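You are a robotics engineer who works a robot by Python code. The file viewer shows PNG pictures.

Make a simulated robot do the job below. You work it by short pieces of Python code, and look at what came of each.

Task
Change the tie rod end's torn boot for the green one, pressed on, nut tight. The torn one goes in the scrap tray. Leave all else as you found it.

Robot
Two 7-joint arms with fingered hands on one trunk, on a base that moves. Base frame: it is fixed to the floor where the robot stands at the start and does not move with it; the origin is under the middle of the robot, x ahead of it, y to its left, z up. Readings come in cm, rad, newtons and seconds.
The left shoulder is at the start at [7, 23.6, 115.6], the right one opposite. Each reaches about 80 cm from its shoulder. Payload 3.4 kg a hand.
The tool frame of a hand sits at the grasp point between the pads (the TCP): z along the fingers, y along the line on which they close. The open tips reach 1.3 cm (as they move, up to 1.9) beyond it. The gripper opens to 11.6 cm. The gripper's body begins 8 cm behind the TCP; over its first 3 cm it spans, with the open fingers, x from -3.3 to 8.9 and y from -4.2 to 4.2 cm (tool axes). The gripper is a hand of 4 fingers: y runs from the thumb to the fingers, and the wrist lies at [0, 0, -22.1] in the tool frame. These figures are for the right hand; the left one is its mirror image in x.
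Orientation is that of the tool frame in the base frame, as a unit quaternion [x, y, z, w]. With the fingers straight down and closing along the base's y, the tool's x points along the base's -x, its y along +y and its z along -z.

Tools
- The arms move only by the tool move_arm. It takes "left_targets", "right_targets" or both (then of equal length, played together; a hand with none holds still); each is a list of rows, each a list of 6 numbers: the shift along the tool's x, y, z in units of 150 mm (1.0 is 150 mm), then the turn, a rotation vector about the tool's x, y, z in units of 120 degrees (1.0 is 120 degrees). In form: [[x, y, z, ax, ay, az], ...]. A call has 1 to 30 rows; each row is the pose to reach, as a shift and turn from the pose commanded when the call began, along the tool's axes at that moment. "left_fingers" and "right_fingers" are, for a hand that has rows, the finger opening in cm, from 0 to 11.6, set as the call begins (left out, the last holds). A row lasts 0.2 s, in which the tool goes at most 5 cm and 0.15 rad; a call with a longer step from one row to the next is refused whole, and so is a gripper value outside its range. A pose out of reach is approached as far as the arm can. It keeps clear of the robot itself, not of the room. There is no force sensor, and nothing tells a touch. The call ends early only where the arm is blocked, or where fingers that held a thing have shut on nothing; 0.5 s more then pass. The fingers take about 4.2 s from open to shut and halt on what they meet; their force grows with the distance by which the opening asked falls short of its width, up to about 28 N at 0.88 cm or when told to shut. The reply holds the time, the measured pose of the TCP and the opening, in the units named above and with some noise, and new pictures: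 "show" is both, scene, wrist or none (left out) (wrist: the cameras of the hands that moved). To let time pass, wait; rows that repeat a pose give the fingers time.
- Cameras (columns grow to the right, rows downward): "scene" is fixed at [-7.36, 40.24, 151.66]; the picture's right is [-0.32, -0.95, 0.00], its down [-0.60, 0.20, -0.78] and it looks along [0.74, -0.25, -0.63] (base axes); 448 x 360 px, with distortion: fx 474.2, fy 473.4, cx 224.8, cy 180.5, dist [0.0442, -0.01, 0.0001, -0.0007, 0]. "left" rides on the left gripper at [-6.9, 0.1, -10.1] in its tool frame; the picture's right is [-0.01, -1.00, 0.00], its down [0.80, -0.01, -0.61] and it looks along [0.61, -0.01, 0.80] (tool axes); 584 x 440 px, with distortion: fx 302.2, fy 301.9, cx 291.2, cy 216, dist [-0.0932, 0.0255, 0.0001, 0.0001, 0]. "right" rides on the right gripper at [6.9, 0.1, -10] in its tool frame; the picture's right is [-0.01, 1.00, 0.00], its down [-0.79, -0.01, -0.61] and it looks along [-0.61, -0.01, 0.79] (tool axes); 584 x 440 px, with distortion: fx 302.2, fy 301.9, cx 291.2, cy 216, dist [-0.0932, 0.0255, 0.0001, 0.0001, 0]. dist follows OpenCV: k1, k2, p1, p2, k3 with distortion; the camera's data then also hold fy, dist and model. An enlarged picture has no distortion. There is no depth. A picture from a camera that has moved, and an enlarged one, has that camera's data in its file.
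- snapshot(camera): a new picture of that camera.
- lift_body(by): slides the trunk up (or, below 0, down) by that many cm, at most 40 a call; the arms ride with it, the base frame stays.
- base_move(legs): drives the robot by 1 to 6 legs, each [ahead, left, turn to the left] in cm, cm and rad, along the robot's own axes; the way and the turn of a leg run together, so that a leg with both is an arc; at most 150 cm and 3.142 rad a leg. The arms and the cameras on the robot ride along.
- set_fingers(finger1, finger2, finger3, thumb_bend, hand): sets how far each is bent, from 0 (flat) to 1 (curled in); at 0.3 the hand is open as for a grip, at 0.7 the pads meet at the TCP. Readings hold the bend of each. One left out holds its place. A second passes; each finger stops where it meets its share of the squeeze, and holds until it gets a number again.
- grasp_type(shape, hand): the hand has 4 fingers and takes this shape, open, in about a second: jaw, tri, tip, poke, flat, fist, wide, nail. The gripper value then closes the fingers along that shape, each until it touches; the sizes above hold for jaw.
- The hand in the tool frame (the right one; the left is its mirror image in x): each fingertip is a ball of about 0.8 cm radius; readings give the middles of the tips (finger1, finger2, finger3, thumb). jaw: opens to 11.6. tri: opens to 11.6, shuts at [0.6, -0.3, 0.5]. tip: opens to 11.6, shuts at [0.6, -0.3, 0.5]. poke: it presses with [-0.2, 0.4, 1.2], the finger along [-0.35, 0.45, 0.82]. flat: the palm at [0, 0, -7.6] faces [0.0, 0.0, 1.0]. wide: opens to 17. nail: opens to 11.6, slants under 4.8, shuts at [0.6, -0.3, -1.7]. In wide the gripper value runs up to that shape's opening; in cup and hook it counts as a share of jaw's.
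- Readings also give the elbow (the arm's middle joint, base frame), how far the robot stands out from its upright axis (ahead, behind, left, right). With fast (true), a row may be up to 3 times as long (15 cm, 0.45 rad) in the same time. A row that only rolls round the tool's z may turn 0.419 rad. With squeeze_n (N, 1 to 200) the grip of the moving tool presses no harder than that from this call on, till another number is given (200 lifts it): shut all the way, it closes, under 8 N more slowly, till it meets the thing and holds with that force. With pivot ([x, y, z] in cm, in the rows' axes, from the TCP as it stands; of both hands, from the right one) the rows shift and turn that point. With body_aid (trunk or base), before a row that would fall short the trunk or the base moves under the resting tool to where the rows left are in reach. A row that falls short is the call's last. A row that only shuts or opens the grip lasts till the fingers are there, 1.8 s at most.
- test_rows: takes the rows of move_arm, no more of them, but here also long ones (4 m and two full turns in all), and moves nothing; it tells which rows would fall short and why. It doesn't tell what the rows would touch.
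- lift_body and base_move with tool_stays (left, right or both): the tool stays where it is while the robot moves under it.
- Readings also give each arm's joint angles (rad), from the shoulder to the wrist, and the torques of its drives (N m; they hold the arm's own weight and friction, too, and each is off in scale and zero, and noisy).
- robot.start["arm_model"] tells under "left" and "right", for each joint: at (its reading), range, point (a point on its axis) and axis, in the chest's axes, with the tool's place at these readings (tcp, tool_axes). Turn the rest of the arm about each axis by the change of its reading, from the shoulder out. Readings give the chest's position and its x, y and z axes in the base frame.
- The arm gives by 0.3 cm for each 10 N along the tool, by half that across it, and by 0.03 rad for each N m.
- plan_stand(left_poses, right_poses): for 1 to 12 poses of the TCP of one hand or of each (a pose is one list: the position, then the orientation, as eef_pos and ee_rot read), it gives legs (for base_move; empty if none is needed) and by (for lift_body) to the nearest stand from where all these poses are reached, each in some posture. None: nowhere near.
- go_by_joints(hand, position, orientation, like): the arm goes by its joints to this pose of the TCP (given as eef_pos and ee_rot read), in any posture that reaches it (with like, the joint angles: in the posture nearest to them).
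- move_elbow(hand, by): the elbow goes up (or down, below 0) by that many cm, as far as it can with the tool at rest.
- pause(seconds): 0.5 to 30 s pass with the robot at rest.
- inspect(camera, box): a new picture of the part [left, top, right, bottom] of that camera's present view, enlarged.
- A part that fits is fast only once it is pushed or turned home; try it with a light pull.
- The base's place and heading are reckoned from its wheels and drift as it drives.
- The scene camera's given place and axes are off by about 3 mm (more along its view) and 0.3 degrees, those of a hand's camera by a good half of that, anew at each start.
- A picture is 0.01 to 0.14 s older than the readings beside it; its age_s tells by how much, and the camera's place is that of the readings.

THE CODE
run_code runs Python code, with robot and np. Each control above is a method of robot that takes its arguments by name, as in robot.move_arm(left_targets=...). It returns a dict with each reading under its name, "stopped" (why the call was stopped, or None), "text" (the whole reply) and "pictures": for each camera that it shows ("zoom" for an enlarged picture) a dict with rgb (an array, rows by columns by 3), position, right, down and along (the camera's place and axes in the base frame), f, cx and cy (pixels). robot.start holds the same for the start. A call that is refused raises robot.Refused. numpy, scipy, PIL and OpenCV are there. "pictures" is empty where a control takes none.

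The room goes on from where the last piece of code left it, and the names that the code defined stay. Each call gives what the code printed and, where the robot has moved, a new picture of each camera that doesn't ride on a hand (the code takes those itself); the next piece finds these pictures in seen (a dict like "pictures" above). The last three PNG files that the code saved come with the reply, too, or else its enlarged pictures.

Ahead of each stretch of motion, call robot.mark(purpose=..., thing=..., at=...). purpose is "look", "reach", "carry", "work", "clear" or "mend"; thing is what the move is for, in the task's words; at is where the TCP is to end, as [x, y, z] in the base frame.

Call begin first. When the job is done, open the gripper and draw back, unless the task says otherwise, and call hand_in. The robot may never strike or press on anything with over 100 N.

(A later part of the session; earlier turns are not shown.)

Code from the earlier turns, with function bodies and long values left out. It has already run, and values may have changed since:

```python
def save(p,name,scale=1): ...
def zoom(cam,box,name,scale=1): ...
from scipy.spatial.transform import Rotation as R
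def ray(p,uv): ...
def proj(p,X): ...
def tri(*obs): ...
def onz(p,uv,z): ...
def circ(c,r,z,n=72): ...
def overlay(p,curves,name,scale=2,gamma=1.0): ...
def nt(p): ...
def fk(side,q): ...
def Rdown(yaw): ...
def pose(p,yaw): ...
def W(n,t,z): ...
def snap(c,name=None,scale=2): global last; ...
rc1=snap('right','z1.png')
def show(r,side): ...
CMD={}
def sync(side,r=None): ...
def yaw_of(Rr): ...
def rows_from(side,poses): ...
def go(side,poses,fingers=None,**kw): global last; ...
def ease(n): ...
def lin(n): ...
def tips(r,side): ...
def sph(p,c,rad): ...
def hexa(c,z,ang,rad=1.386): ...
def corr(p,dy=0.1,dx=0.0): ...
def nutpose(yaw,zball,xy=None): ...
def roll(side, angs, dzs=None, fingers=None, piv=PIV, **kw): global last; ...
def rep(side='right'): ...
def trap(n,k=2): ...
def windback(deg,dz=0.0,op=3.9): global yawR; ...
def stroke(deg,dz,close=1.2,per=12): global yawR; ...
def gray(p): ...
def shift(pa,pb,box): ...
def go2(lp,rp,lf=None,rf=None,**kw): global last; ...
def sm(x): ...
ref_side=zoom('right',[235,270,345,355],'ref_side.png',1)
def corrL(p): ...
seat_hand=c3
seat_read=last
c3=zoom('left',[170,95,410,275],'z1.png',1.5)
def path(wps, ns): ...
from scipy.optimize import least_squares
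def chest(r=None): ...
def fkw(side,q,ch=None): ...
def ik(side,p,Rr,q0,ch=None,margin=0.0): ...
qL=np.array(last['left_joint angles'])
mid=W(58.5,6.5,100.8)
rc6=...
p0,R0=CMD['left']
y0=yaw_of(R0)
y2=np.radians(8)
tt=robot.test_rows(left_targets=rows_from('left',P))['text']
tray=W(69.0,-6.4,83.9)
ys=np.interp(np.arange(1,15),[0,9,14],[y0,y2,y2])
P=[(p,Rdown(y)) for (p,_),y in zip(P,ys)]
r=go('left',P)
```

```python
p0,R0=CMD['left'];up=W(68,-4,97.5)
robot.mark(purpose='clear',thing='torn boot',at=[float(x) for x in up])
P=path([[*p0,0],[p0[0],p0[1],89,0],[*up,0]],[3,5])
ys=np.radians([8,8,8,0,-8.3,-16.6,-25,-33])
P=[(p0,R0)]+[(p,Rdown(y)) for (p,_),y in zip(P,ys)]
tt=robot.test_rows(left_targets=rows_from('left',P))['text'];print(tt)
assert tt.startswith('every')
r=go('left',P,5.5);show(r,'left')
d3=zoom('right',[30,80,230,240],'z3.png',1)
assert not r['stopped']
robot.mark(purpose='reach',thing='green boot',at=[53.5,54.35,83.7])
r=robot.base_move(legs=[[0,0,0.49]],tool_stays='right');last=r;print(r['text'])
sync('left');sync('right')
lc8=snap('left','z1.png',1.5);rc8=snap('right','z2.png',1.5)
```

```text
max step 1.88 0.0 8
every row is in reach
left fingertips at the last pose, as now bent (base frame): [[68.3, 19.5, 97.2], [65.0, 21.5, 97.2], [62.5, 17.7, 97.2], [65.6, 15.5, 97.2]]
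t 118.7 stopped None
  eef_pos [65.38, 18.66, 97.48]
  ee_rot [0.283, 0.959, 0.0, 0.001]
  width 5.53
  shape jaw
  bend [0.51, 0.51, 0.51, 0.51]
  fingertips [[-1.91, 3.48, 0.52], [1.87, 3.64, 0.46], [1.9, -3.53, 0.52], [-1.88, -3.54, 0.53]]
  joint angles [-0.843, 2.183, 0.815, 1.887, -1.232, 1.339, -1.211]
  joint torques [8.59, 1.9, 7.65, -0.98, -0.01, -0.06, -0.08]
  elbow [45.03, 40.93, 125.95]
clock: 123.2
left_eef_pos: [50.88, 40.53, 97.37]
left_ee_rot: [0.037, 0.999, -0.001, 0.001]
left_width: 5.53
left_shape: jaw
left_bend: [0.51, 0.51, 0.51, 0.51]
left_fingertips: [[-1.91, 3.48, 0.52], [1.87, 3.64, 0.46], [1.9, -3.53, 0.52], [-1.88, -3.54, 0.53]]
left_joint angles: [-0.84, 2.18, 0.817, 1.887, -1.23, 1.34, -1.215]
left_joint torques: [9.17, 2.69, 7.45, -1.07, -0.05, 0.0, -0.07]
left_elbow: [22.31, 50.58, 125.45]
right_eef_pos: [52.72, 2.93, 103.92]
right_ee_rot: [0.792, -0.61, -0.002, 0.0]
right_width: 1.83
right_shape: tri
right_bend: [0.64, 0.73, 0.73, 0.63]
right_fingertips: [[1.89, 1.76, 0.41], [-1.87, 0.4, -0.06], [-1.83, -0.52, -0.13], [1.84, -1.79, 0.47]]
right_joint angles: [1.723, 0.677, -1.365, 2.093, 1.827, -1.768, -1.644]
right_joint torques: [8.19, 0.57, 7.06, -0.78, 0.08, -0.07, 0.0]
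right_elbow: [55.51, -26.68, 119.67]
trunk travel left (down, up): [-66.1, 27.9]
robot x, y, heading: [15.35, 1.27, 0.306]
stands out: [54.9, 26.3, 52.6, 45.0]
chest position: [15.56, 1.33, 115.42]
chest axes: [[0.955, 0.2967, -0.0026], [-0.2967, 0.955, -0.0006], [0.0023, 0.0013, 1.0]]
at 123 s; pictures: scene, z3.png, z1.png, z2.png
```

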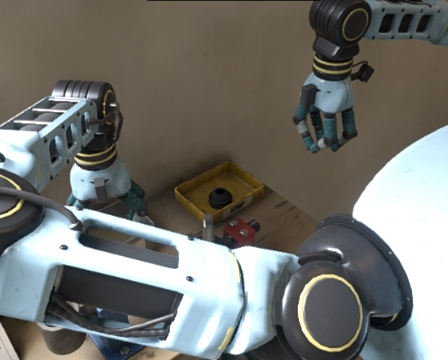

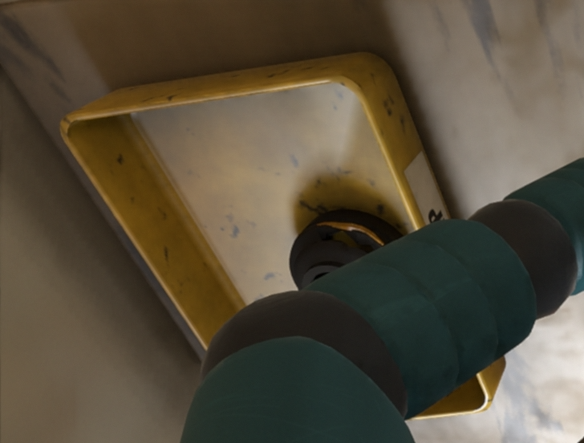

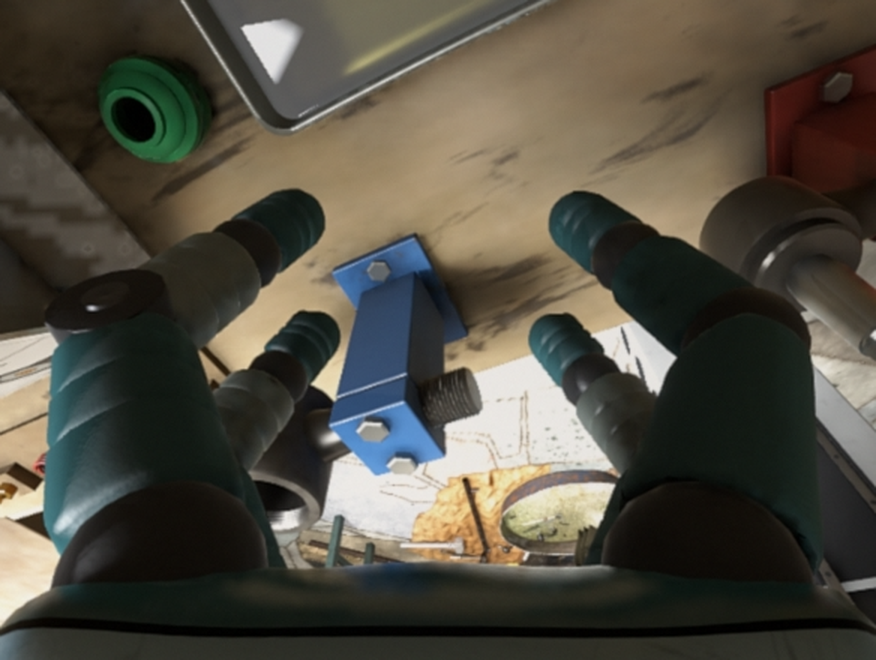

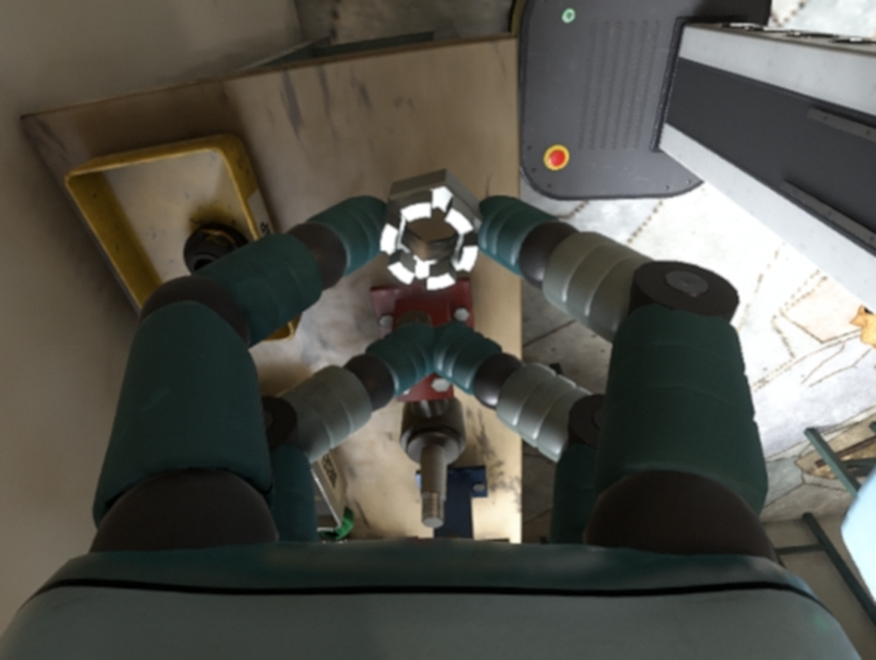

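```python
e1=zoom('left',[50,30,160,115],'z1.png',2)
e2=zoom('right',[235,270,345,355],'z2.png',1.5)
print('tin corner',nt(onz(corrL(lc8),(283/1.5,133/1.5),87.8)),'board edge',nt(onz(corrL(lc8),(5/1.5,92/1.5),82.5)),nt(onz(corrL(lc8),(150/1.5,258/1.5),82.5)))
qL=np.array(last['left_joint angles'])
for yy in [-50,-60,-70]:
    q,e=ik('left',np.array([53.5,54.4,83.7]),Rdown(np.radians(yy)),qL);print(yy,q,e,[(nt(p),p[2].round(1)) for p in fkw('left',q)[2][[3,5]]])
```

```text
tin corner [65.5 26.5] board edge [73.2 41.1] [62.1 41.1]
-50 [-1.152  2.326  0.539  1.332 -1.043  0.99  -2.541] 0.00234980681034883 [(array([42.5, 37.4]), np.float64(121.3)), (array([68.5, 33.5]), np.float64(105.8))]
-60 [-1.152  2.326  0.539  1.332 -1.043  0.99  -2.715] 0.002510949661413491 [(array([42.5, 37.4]), np.float64(121.3)), (array([68.5, 33.5]), np.float64(105.8))]
-70 [-1.152  2.326  0.539  1.332 -1.043  0.99  -2.89 ] 0.0026728607950439937 [(array([42.5, 37.4]), np.float64(121.3)), (array([68.5, 33.5]), np.float64(105.8))]
at 123 s; pictures: z1.png, z2.png
```

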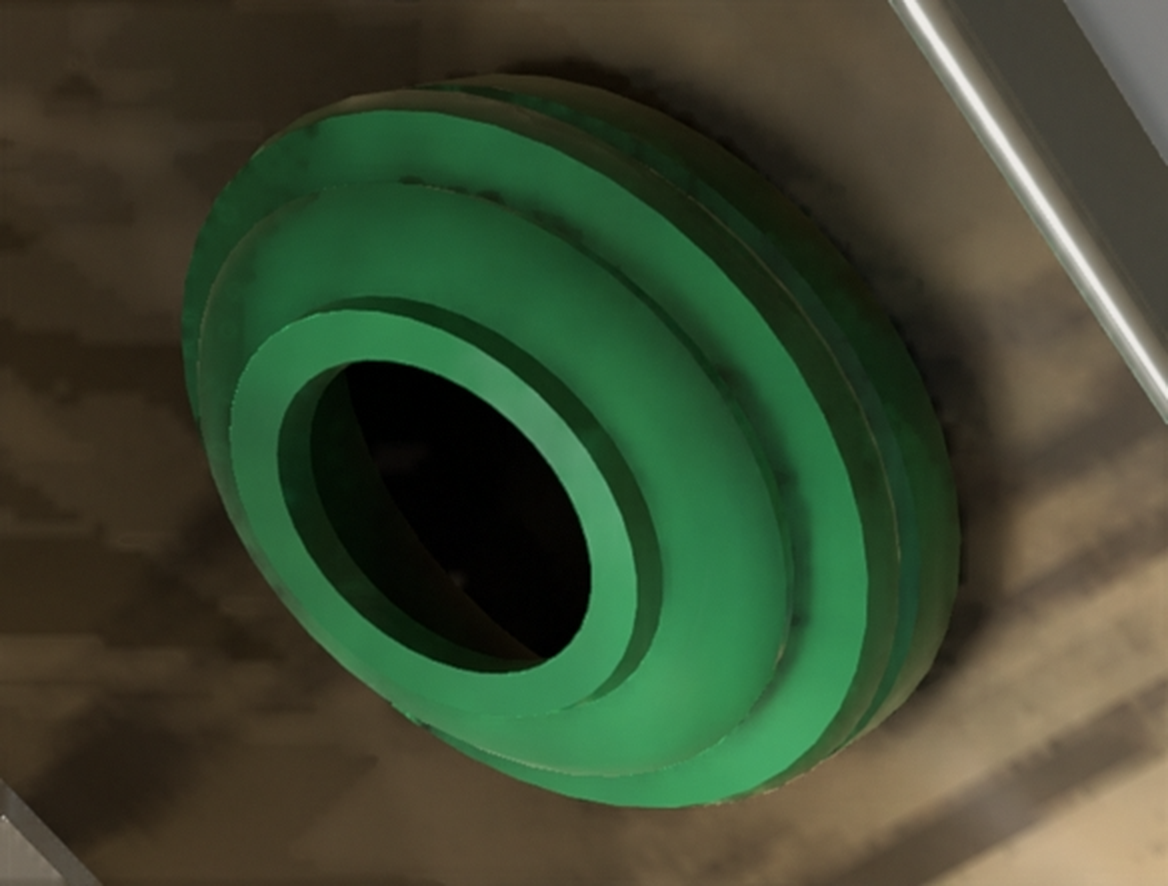

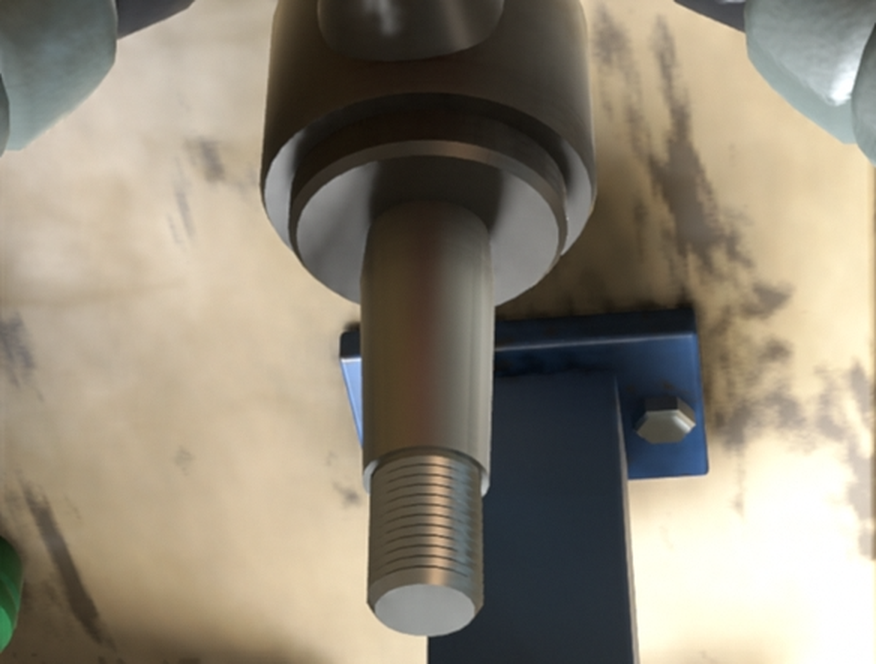

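```python
for z in [85.1,85.28,85.4]: print(onz(corrL(e1),(434.5/2,516.5/2),z))
print('stud by right',onz(corr(e2),(424/1.5,609/1.5),97.85),'before',onz(corr(ref_side),(296,415.5),97.85))
G=onz(corrL(e1),(434.5/2,516.5/2),85.25)[:2]
p0,R0=CMD['left'];y0=yaw_of(R0);yg=np.radians(-60)
P=path([[*p0,0],[*G,94,0],[*G,89.5,0]],[7,3])
ys=np.interp(np.arange(1,11),[0,8,10],[y0,yg,yg])
P=[(p,Rdown(y)) for (p,_),y in zip(P,ys)]
tt=robot.test_rows(left_targets=rows_from('left',P+[(np.array([*G,z]),Rdown(yg)) for z in (87,85,83.6)]))['text'];print(tt)
assert tt.startswith('every')
robot.mark(purpose='reach',thing='green boot',at=[float(G[0]),float(G[1]),83.75])
r=go('left',P,6.0);show(r,'left')
e3=zoom('left',[170,60,410,240],'z1.png',2)
overlay(corrL(e3),[circ(G,1.1,85.25),circ(G,2.6,82.35),circ(G,2.55,83.75)],'z1.png',2,0.7)
```

```text
[53.72  54.907 85.1  ]
[53.749 54.787 85.28 ]
[53.769 54.708 85.4  ]
stud by right [47.159 25.194 97.85 ] before [47.223 25.092 97.85 ]
max step 3.41 0.0 10
every row is in reach
left fingertips at the last pose, as now bent (base frame): [[57.7, 55.0, 83.2], [55.9, 58.3, 83.2], [49.7, 54.8, 83.2], [51.5, 51.4, 83.2]]
t 125.7 stopped None
  eef_pos [53.8, 54.67, 89.71]
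  ee_rot [0.499, 0.866, 0.0, 0.0]
  width 5.92
  shape jaw
  bend [0.49, 0.5, 0.49, 0.5]
  fingertips [[-1.85, 3.79, 0.59], [1.9, 3.79, 0.56], [1.72, -3.86, 0.53], [-1.82, -3.74, 0.53]]
  joint angles [-1.051, 2.236, 0.658, 1.384, -1.143, 1.175, -2.67]
  joint torques [10.3, 2.19, 6.43, -1.24, -0.08, -0.06, -0.04]
  elbow [25.1, 50.14, 122.64]
at 126 s; pictures: scene, z1.png
```

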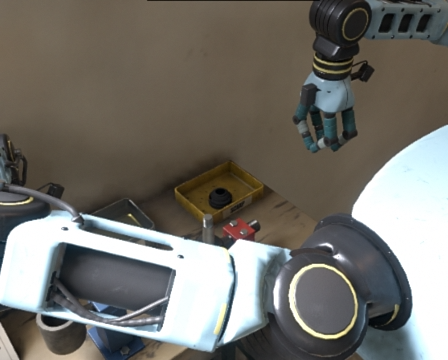

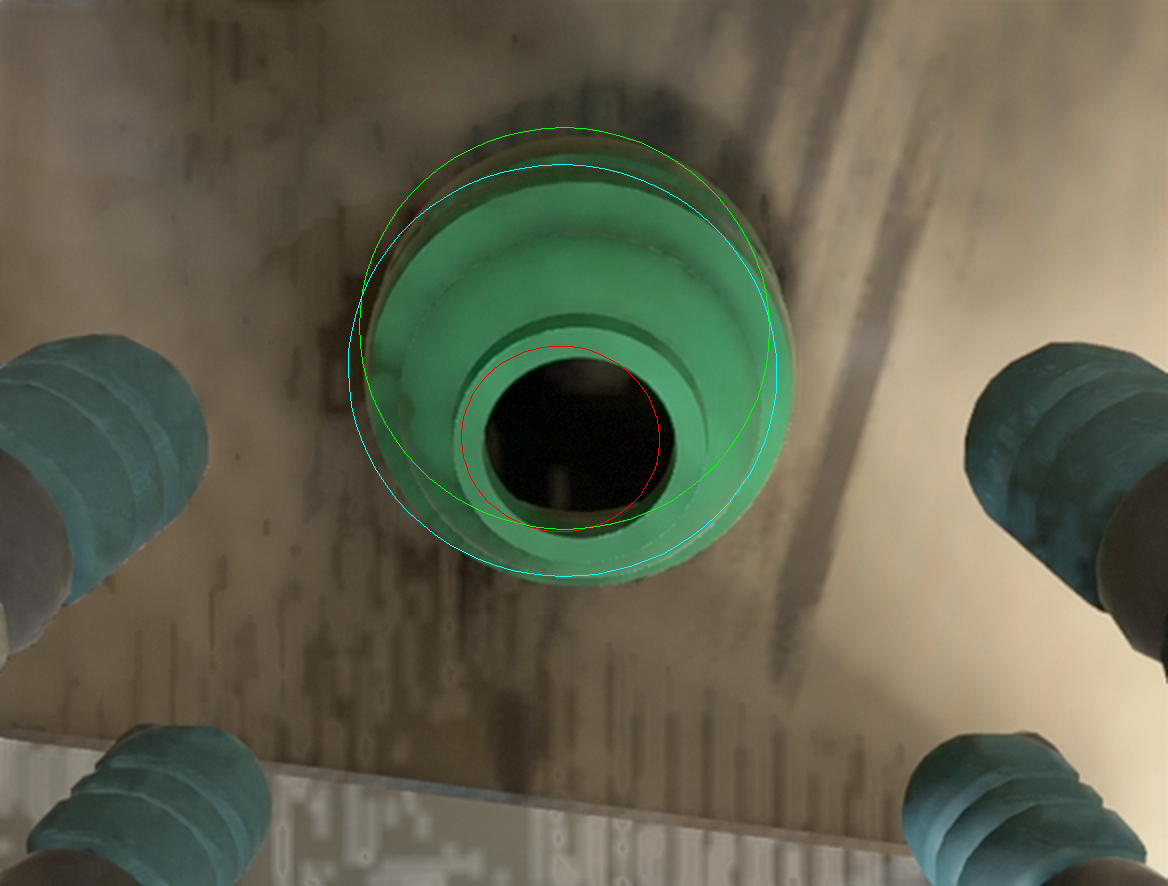

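```python
G=onz(corrL(e3),(580/2,448/2),85.25)[:2];print(G,tri((corrL(e3),(580/2,448/2)),(corrL(e1),(434.5/2,516.5/2))))
p0,R0=CMD['left'];off=p0-np.array(last['left_eef_pos']);print(off)
p1=np.array([*(G+0.7*off[:2]),83.65])
r=go('left',[(np.array([*(p0+(p1-p0)*min(1,2*s))[:2],(p0+(p1-p0)*s)[2]]),R0) for s in ease(5)],5.3);show(r,'left')
e4=zoom('left',[170,95,410,275],'z1.png',1.5)
overlay(corrL(e4),[circ(last['left_eef_pos'],1.07,85.25),circ(last['left_eef_pos'],2.6,82.35)],'z1.png',1.5,0.7)
```

```text
[53.52  54.755] (array([53.728, 54.527, 85.735]), [0.098, 0.098])
[-0.055  0.137 -0.21 ]
t 127.3 stopped None
  eef_pos [53.53, 54.88, 83.58]
  ee_rot [0.499, 0.866, 0.0, 0.001]
  width 5.32
  shape jaw
  bend [0.52, 0.52, 0.52, 0.51]
  fingertips [[-1.82, 3.37, 0.41], [1.88, 3.46, 0.34], [1.9, -3.43, 0.36], [-1.94, -3.47, 0.37]]
  joint angles [-1.162, 2.288, 0.586, 1.34, -1.096, 1.018, -2.7]
  joint torques [11.47, 1.01, 5.73, -1.36, -0.08, -0.04, -0.12]
  elbow [26.75, 49.96, 120.87]
at 127 s; pictures: scene, z1.png
```

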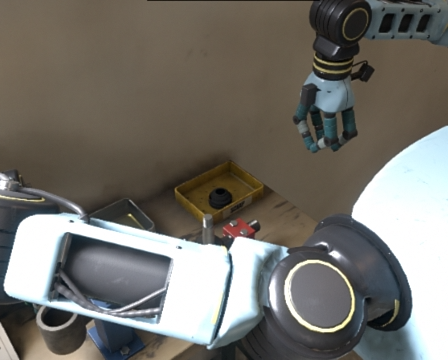

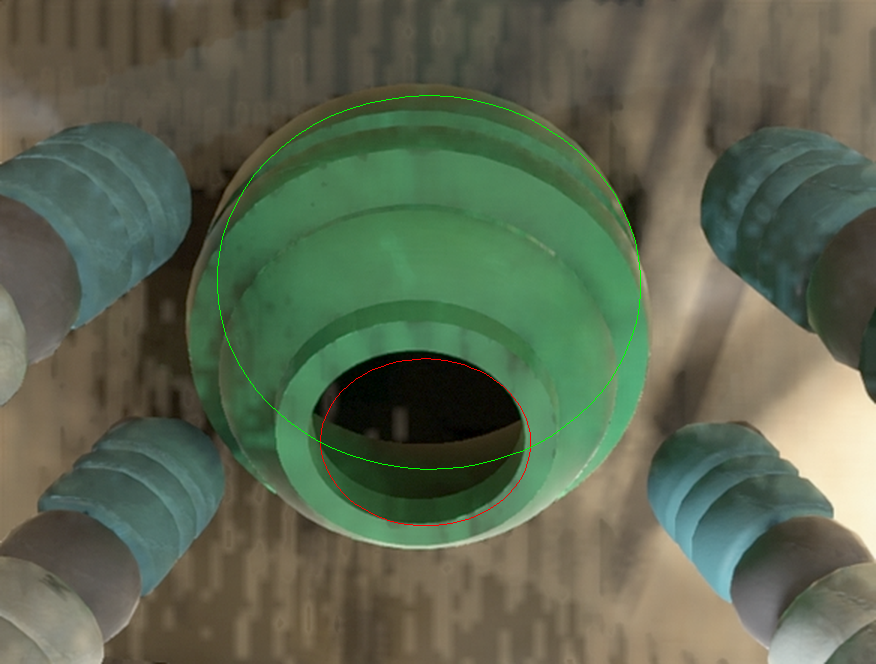

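```python
p0,R0=CMD['left']
r=go('left',[(p0,R0)],2.6);show(r,'left')
e5=zoom('left',[170,95,410,275],'z1.png',1.5)
```

```text
t 128.3 stopped None
  eef_pos [53.53, 54.9, 83.59]
  ee_rot [0.499, 0.866, 0.0, 0.001]
  width 3.49
  shape jaw
  bend [0.59, 0.6, 0.59, 0.58]
  fingertips [[-1.96, 2.49, 0.37], [1.9, 2.36, 0.39], [1.95, -2.43, 0.38], [-1.88, -2.29, 0.24]]
  joint angles [-1.162, 2.288, 0.586, 1.342, -1.096, 1.018, -2.7]
  joint torques [11.2, 1.68, 5.98, -1.5, 0.02, 0.04, -0.09]
  elbow [26.75, 49.96, 120.87]
at 128 s; pictures: scene, z1.png
```

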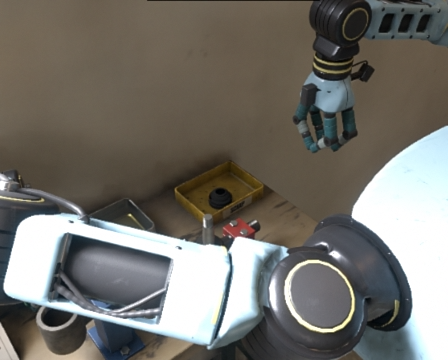

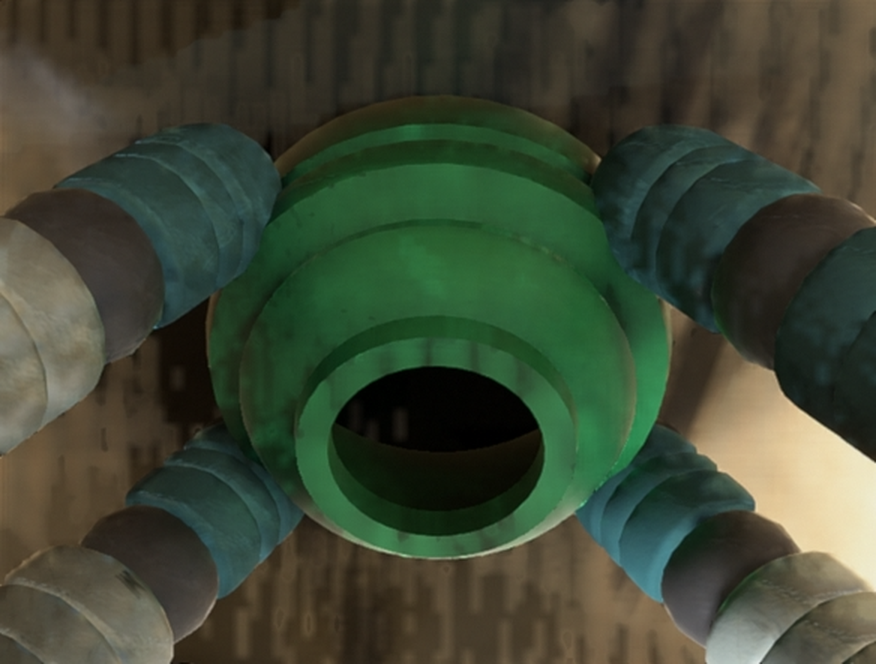

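```python
p0,R0=CMD['left'];off=p0-np.array(last['left_eef_pos']);print(off)
S=np.array([47.3,25.42]);yS=np.radians(-70)
P=path([[*p0,yg],[p0[0],p0[1],91.5,yg],[*W(61,21,101.3),np.radians(-65)],[*S,101.3,yS],[*S,99.0,yS]],[4,5,6,3])
tt=robot.test_rows(left_targets=rows_from('left',P+[(np.array([*S,z]),Rdown(yS)) for z in (96,93,92,91)]))['text'];print(tt)
assert tt.startswith('every')
robot.mark(purpose='carry',thing='green boot',at=[47.3,25.4,92.7])
r=go('left',P);show(r,'left')
e6=zoom('left',[170,30,410,270],'z1.png',2)
overlay(corrL(e6),[circ(last['left_eef_pos'],2.7,91.1),circ(last['left_eef_pos'],2.3,91.7),circ(last['left_eef_pos'],1.07,last['left_eef_pos'][2]+1.3)],'z1.png',2,0.6)
d4=zoom('right',[235,280,345,365],'z2.png',1.5)
```

```text
[-0.049 -0.049  0.06 ]
max step 4.51 0.023 18
every row is in reach
left fingertips at the last pose, as now bent (base frame): [[50.1, 24.5, 90.6], [48.8, 28.0, 90.6], [44.3, 26.4, 90.6], [45.7, 22.9, 90.7]]
t 132.9 stopped None
  eef_pos [46.97, 25.39, 99.0]
  ee_rot [0.573, 0.82, 0.002, 0.001]
  width 3.49
  shape jaw
  bend [0.59, 0.6, 0.59, 0.58]
  fingertips [[-1.96, 2.49, 0.37], [1.9, 2.36, 0.39], [1.95, -2.43, 0.38], [-1.88, -2.29, 0.24]]
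  joint angles [-0.761, 2.447, 0.923, 2.164, -1.093, 1.211, -1.911]
  joint torques [8.18, -0.51, 6.04, -1.57, -0.1, -0.08, -0.13]
  elbow [26.1, 45.91, 130.76]
at 133 s; pictures: scene, z1.png, z2.png
```

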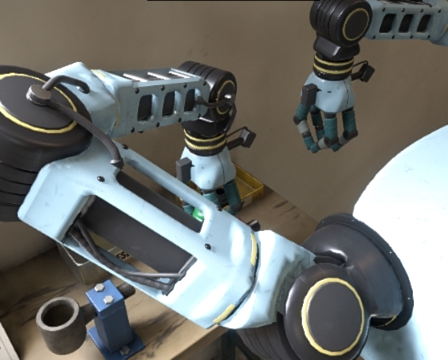

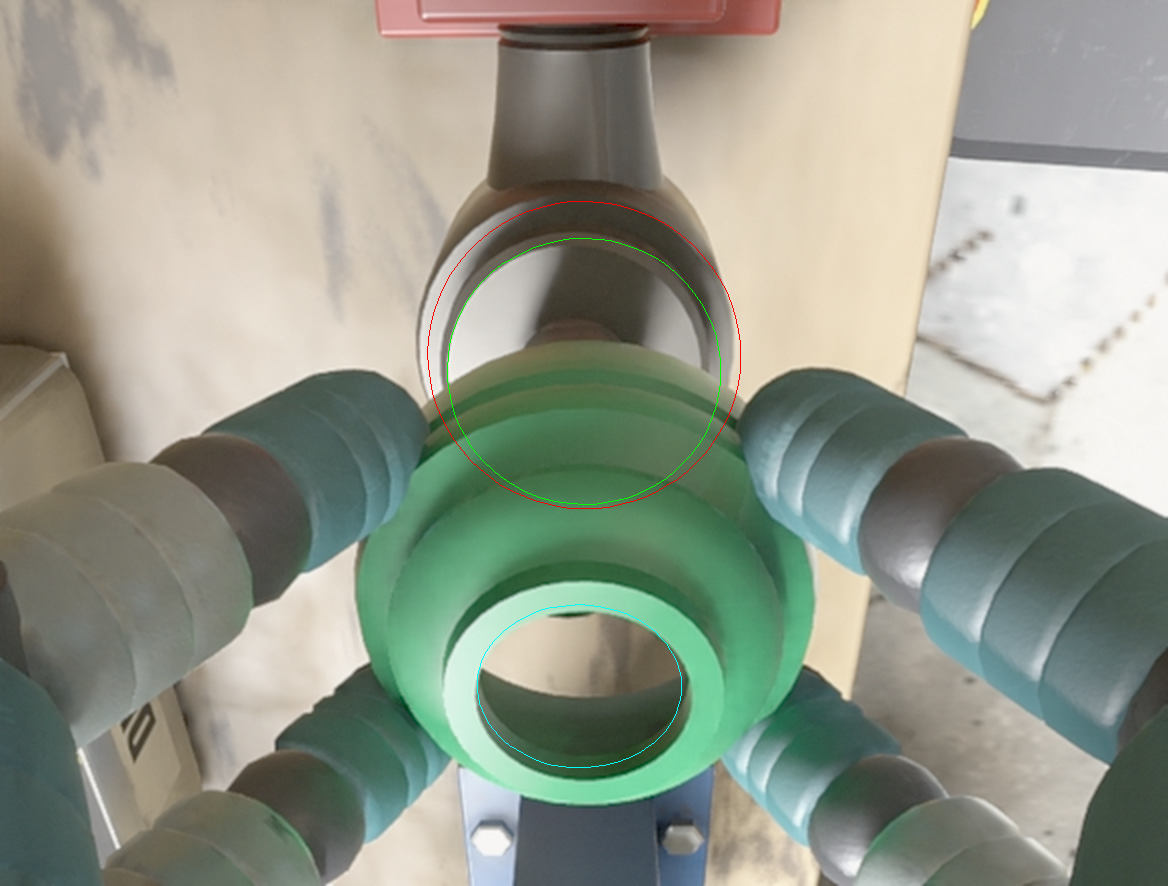

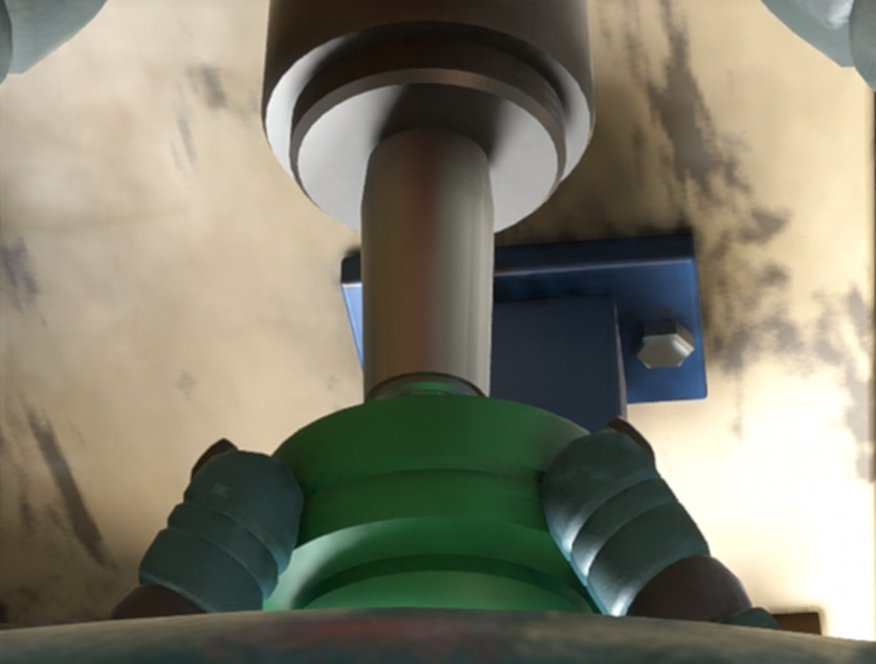

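```python
p0,R0=CMD['left'];p1=p0+W(0.2,-0.15,0)
r=go('left',[(np.array([*p1[:2],z]),R0) for z in (98.3,97.5,96.8,96.1,95.5,95.1)]);show(r,'left')
e7=zoom('left',[170,95,410,275],'z1.png',1.5)
d4=zoom('right',[235,270,345,355],'z2.png',1.5)
```

```text
t 134.7 stopped None
  eef_pos [47.54, 25.42, 95.08]
  ee_rot [0.573, 0.82, 0.002, 0.001]
  width 3.49
  shape jaw
  bend [0.59, 0.6, 0.59, 0.58]
  fingertips [[-1.96, 2.49, 0.37], [1.9, 2.36, 0.39], [1.95, -2.43, 0.38], [-1.88, -2.29, 0.24]]
  joint angles [-0.829, 2.482, 0.862, 2.168, -1.18, 1.117, -1.883]
  joint torques [9.22, -0.75, 5.87, -1.28, -0.17, 0.07, -0.14]
  elbow [27.9, 45.57, 129.69]
at 135 s; pictures: scene, z1.png, z2.png
```

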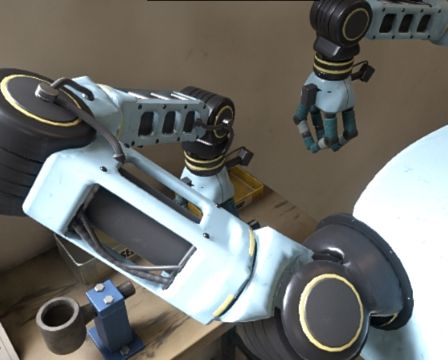

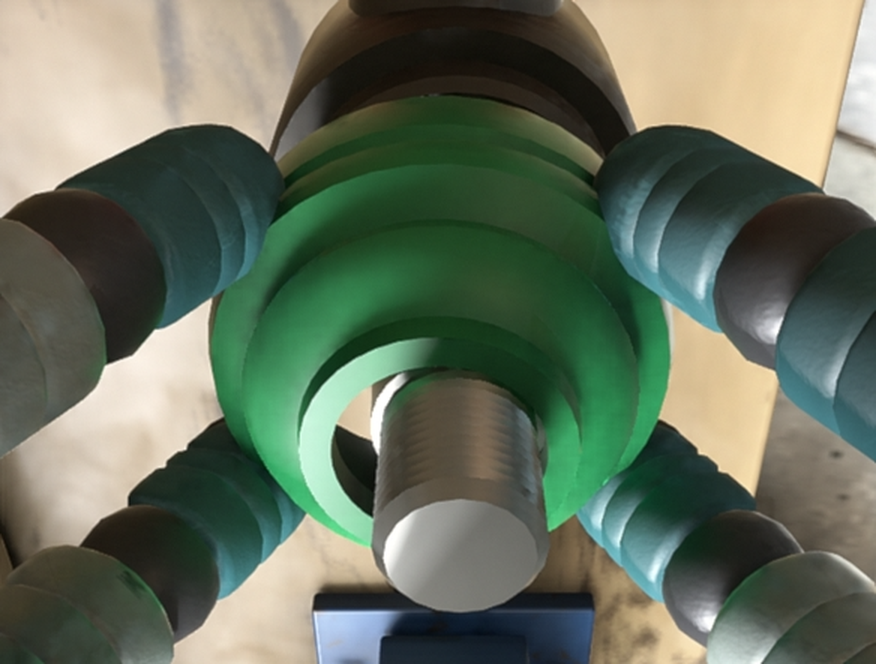

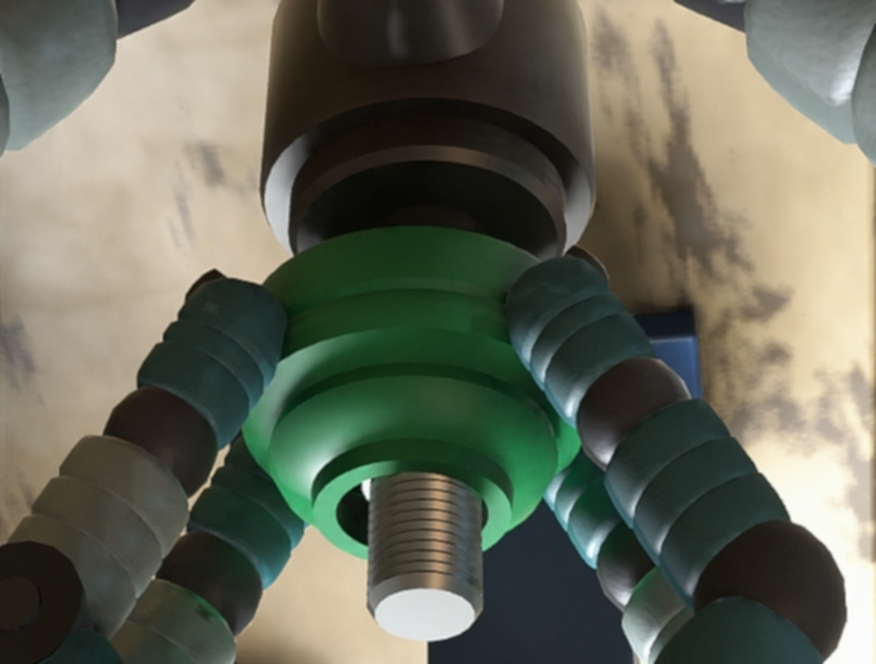

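```python
def circ_fit(p,pts,rad):
    def f(x): return [np.linalg.norm(onz(p,uv,x[2])[:2]-x[:2])-rad for uv in pts]
    return least_squares(f,[47.3,25.3,96]).x
st=circ_fit(corrL(e7),np.array([(385,555),(538,555),(461,500),(462,611)])/1.5,0.69)
ho=circ_fit(corrL(e7),np.array([(332,447),(548,450),(440,367),(372,516)])/1.5,1.07)
print(st,ho,nt((st-ho)*10)/10)
st2=circ_fit(corrL(c3),np.array([(359,594),(519,594),(438,536),(438,651)])/1.5,0.69)
ho2=circ_fit(corrL(c3),np.array([(323,475),(548,480),(436,390),(350,533)])/1.5,1.07)
print(st2,ho2,nt((st2-ho2)*10)/10)
print(CMD['left'][0])
```

```text
[ 49.934  18.524 105.331] [47.407 25.327 96.889] [ 0.12 -7.26]
[ 49.856  18.349 104.832] [47.423 25.112 96.938] [ 0.05 -7.19]
[47.538 25.345 95.1  ]
at 135 s; pictures: none, as the robot has not moved
```

```python
def circ_fit(p,pts,rad,z0=96):
    P=np.array([onz(p,uv,z0)[:2] for uv in pts])
    x=least_squares(lambda x:np.linalg.norm(P-x[:2],axis=1)-x[2],[*P.mean(0),1.]).x
    c=np.array([*x[:2],z0]);o=np.array(p['position']);return o+(c-o)*rad/x[2]
for rs,rh in [(0.68,1.08),(0.7,1.1),(0.69,1.12)]:
    st=circ_fit(corrL(e7),np.array([(385,555),(538,555),(461,500),(462,611)])/1.5,rs)
    ho=circ_fit(corrL(e7),np.array([(332,447),(548,450),(440,367),(440,536)])/1.5,rh)
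    print(st,ho,nt((st-ho)*10)/10)
# reference: torn boot on its seat (concentric), shoulder and hole
sh=circ_fit(corrL(seat_hand),np.array([(325,472),(550,478),(437,390),(338,520)])/1.5,1.1);print(sh,seat_read['left_eef_pos'])
```

```text
[47.209 25.29  98.32 ] [47.39  25.381 96.818] [-0.2  -0.03]
[47.137 25.471 98.114] [47.347 25.497 96.66 ] [-0.21  0.05]
[47.173 25.38  98.217] [47.305 25.612 96.502] [-0.2  -0.17]
[47.34  25.129 94.494] [47.33, 25.22, 92.3]
at 135 s; pictures: none, as the robot has not moved
```

```python
p0,R0=CMD['left'];p1=p0+W(-0.19,-0.1,0)
r=go('left',[(np.array([*p1[:2],z]),R0) for z in (94.9,94.5,94.1,93.7)]);show(r,'left')
e8=zoom('left',[170,95,410,275],'z1.png',1.5)
d4=zoom('right',[235,270,345,355],'z2.png',1.5)
```

```text
t 136.2 stopped None
  eef_pos [47.31, 25.37, 93.57]
  ee_rot [0.573, 0.82, 0.002, 0.001]
  width 3.51
  shape jaw
  bend [0.59, 0.6, 0.59, 0.58]
  fingertips [[-1.96, 2.49, 0.37], [1.9, 2.36, 0.39], [1.95, -2.43, 0.38], [-1.88, -2.29, 0.24]]
  joint angles [-0.852, 2.496, 0.841, 2.176, -1.213, 1.08, -1.861]
  joint torques [8.95, -1.02, 6.14, -1.19, -0.01, 0.01, -0.07]
  elbow [28.32, 45.48, 129.18]
at 136 s; pictures: scene, z1.png, z2.png
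```

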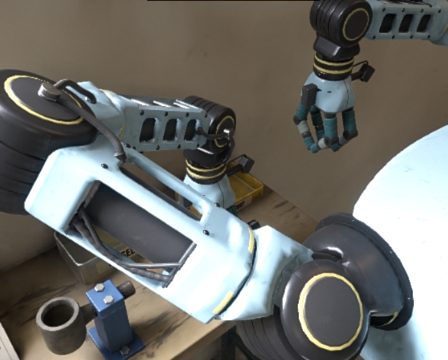

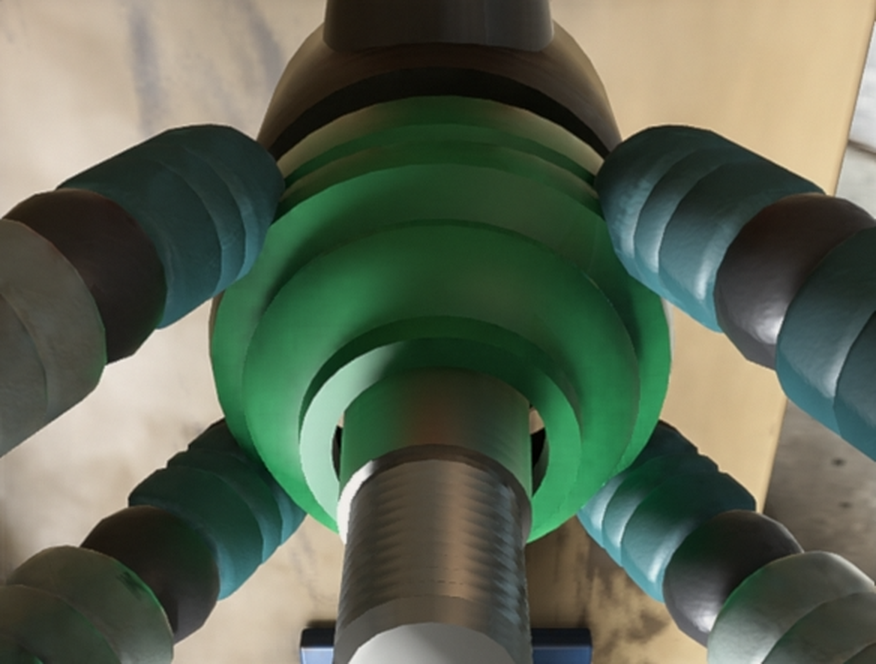

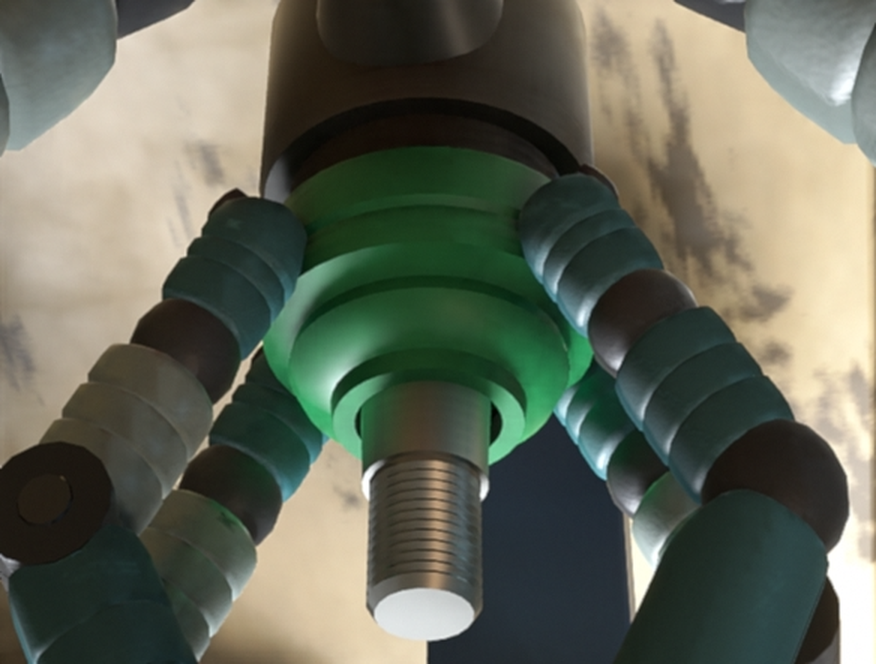

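```python
def jac(side,q):
    p,B,_=fkw(side,q);J=np.zeros((6,7))
    for i in range(7):
        d=np.array(q,float);d[i]+=1e-4;p2,B2,_=fkw(side,d)
        J[:3,i]=(p2-p)/1e-4/100;J[3:,i]=R.from_matrix(B2@B.T).as_rotvec()/1e-4
    return J
def force(side,r0,r1):
    J=jac(side,r1[side+'_joint angles'])[:3];dt=np.array(r1[side+'_joint torques'])-np.array(r0[side+'_joint torques'])
    w=np.array([1,1,1.5,1.5,4,4,4]);return np.linalg.lstsq(J.T*w[:,None],dt*w,rcond=None)[0]
free=last
p0,R0=CMD['left'];p1=p0+W(0.02,0,0)
robot.mark(purpose='work',thing='green boot',at=[47.32,25.35,92.7])
r=go('left',[(np.array([*p1[:2],z]),R0) for z in (93.4,93.1,92.8,92.5,92.2,92.0)]);show(r,'left');print(force('left',free,r))
e8=zoom('left',[170,95,410,275],'z1.png',1.5)
d5=zoom('right',[235,270,345,355],'z2.png',1.5);overlay(d5,[],'z2.png',2,0.6)
```

```text
t 138.0 stopped None
  eef_pos [47.44, 25.41, 92.63]
  ee_rot [0.572, 0.82, 0.003, 0.001]
  width 3.52
  shape jaw
  bend [0.59, 0.6, 0.59, 0.58]
  fingertips [[-1.96, 2.49, 0.37], [1.9, 2.36, 0.39], [1.95, -2.43, 0.38], [-1.88, -2.29, 0.24]]
  joint angles [-0.888, 2.505, 0.838, 2.168, -1.248, 1.065, -1.845]
  joint torques [2.63, 0.74, 2.11, 0.72, 0.24, -1.34, -0.08]
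  elbow [29.08, 45.57, 128.51]
[  2.88   -5.192 -22.756]
at 138 s; pictures: scene, z1.png, z2.png
```

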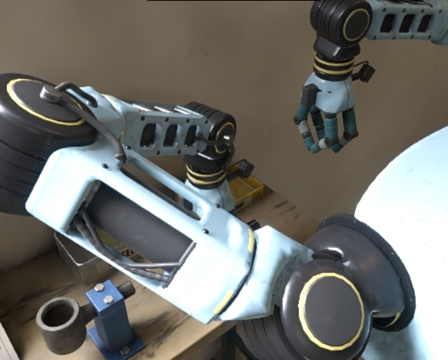

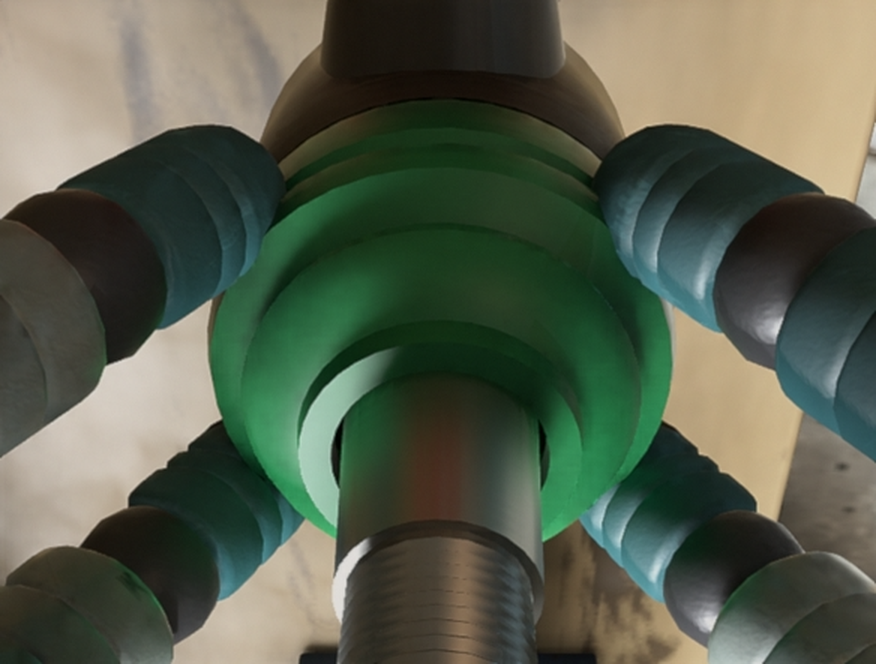

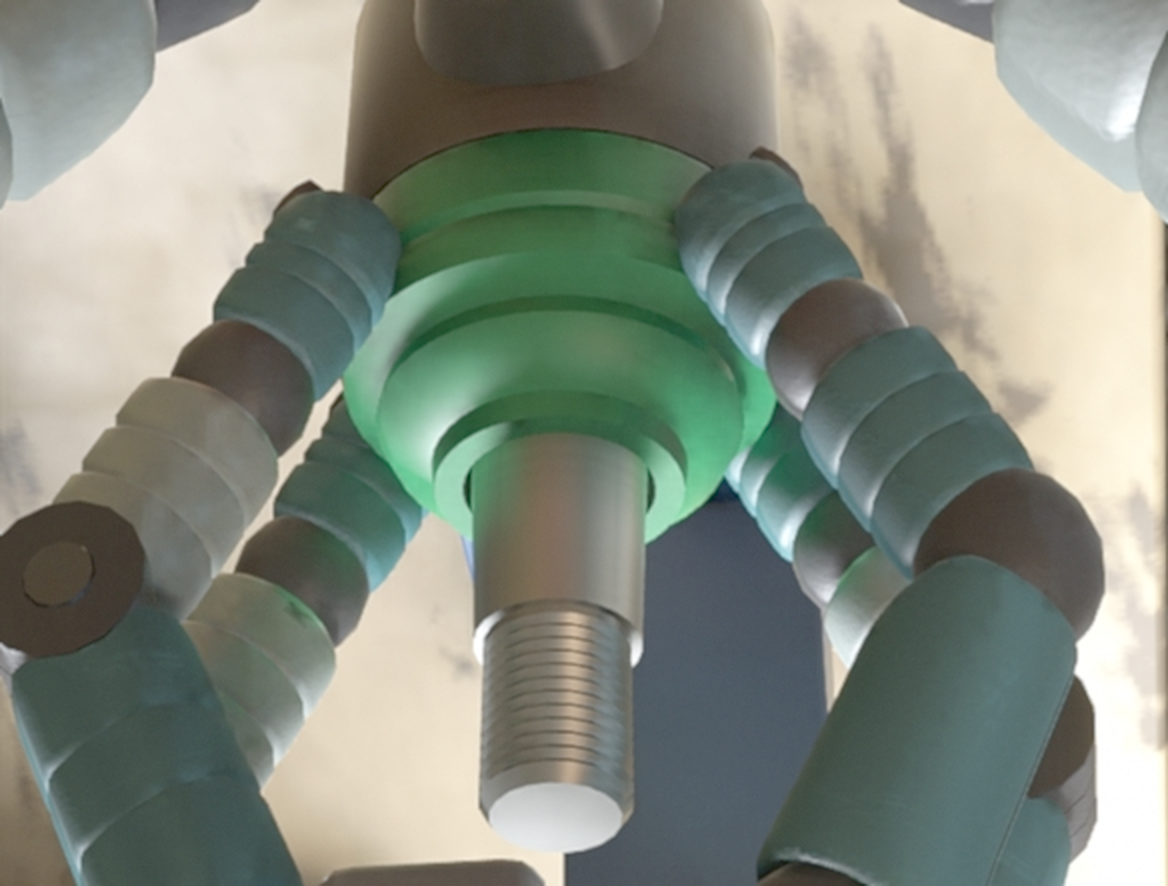

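```python
r=go('left',[(np.array([*p1[:2],z]),R0) for z in (92.4,92.7,92.9)]);show(r,'left');print(force('left',free,r))
e9=zoom('left',[170,95,410,275],'z1.png',1.5)
d6=zoom('right',[235,270,345,355],'z2.png',1.5);overlay(d6,[],'z2.png',2,0.6)
print('boot',shift(d5,d6,(220,75,340,200)),'stud',shift(d5,d6,(235,300,325,430)))
```

```text
t 138.9 stopped None
  eef_pos [47.32, 25.36, 92.78]
  ee_rot [0.572, 0.82, 0.002, 0.001]
  width 3.52
  shape jaw
  bend [0.59, 0.6, 0.59, 0.58]
  fingertips [[-1.96, 2.49, 0.37], [1.9, 2.36, 0.39], [1.95, -2.43, 0.38], [-1.88, -2.29, 0.24]]
  joint angles [-0.881, 2.505, 0.841, 2.173, -1.241, 1.07, -1.845]
  joint torques [9.05, -0.57, 7.52, -0.7, 0.48, -1.15, -0.02]
  elbow [28.95, 45.44, 128.62]
[ 1.015 -5.543 -0.189]
boot (4, 0, 0.99) stud (5, 0, 0.99)
at 139 s; pictures: scene, z1.png, z2.png
```

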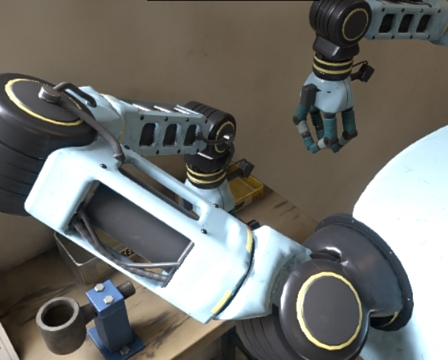

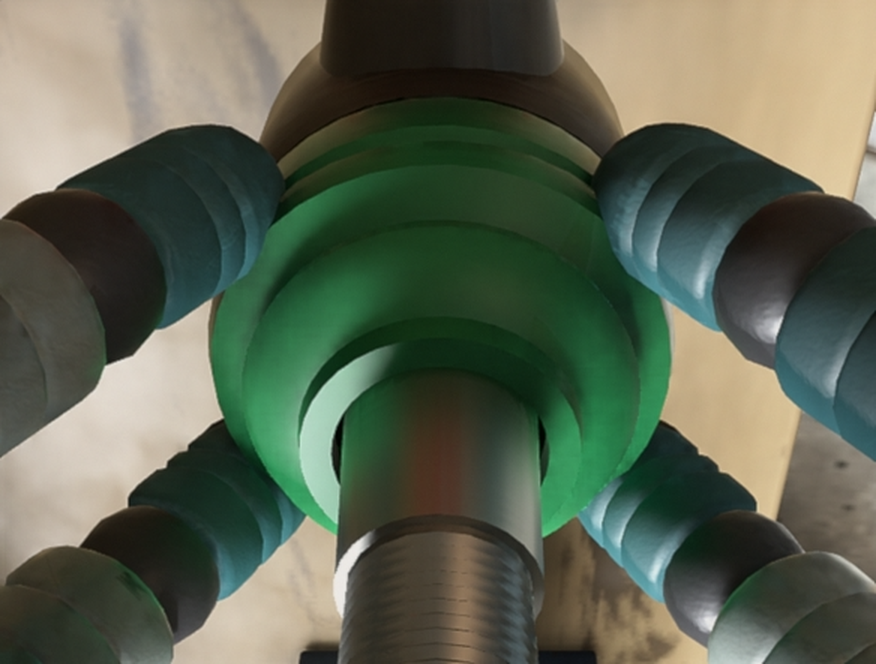

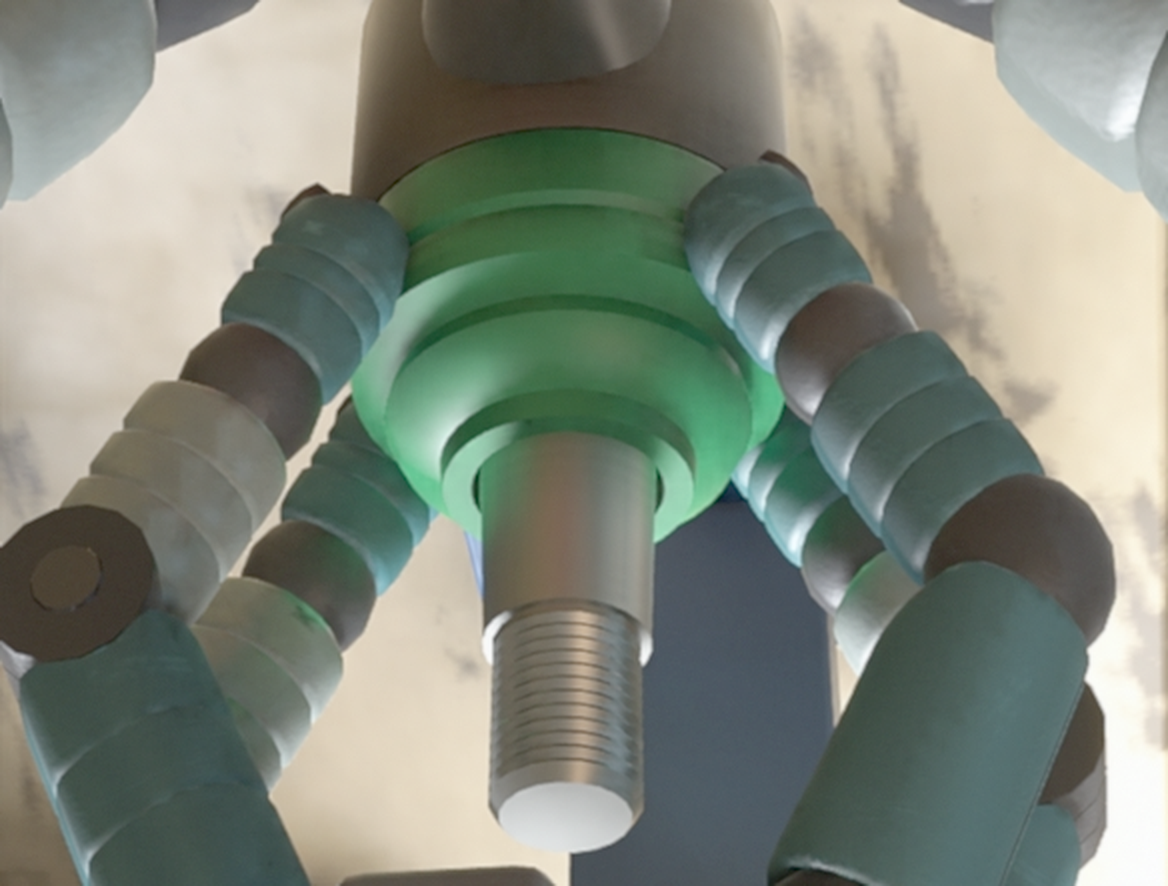

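```python
r=go('left',[(np.array([*p1[:2],z]),R0) for z in (93.13,)]);show(r,'left');print(force('left',free,r))
d7=zoom('right',[235,270,345,355],'z2.png',1.5);overlay(d7,[],'z2.png',2,0.6)
print('boot',shift(d5,d7,(220,75,340,200)),'stud',shift(d5,d7,(235,300,325,430)))
```

```text
t 139.3 stopped None
  eef_pos [47.32, 25.37, 92.81]
  ee_rot [0.573, 0.819, 0.001, 0.0]
  width 3.52
  shape jaw
  bend [0.59, 0.6, 0.59, 0.58]
  fingertips [[-1.96, 2.49, 0.37], [1.9, 2.36, 0.39], [1.95, -2.43, 0.38], [-1.88, -2.29, 0.24]]
  joint angles [-0.88, 2.503, 0.84, 2.175, -1.241, 1.07, -1.845]
  joint torques [11.32, -1.27, 8.65, -1.87, -0.17, -0.69, -0.1]
  elbow [28.95, 45.44, 128.62]
[ 2.091 -2.358  6.188]
boot (5, -1, 0.99) stud (6, -1, 0.99)
at 139 s; pictures: scene, z2.png
```

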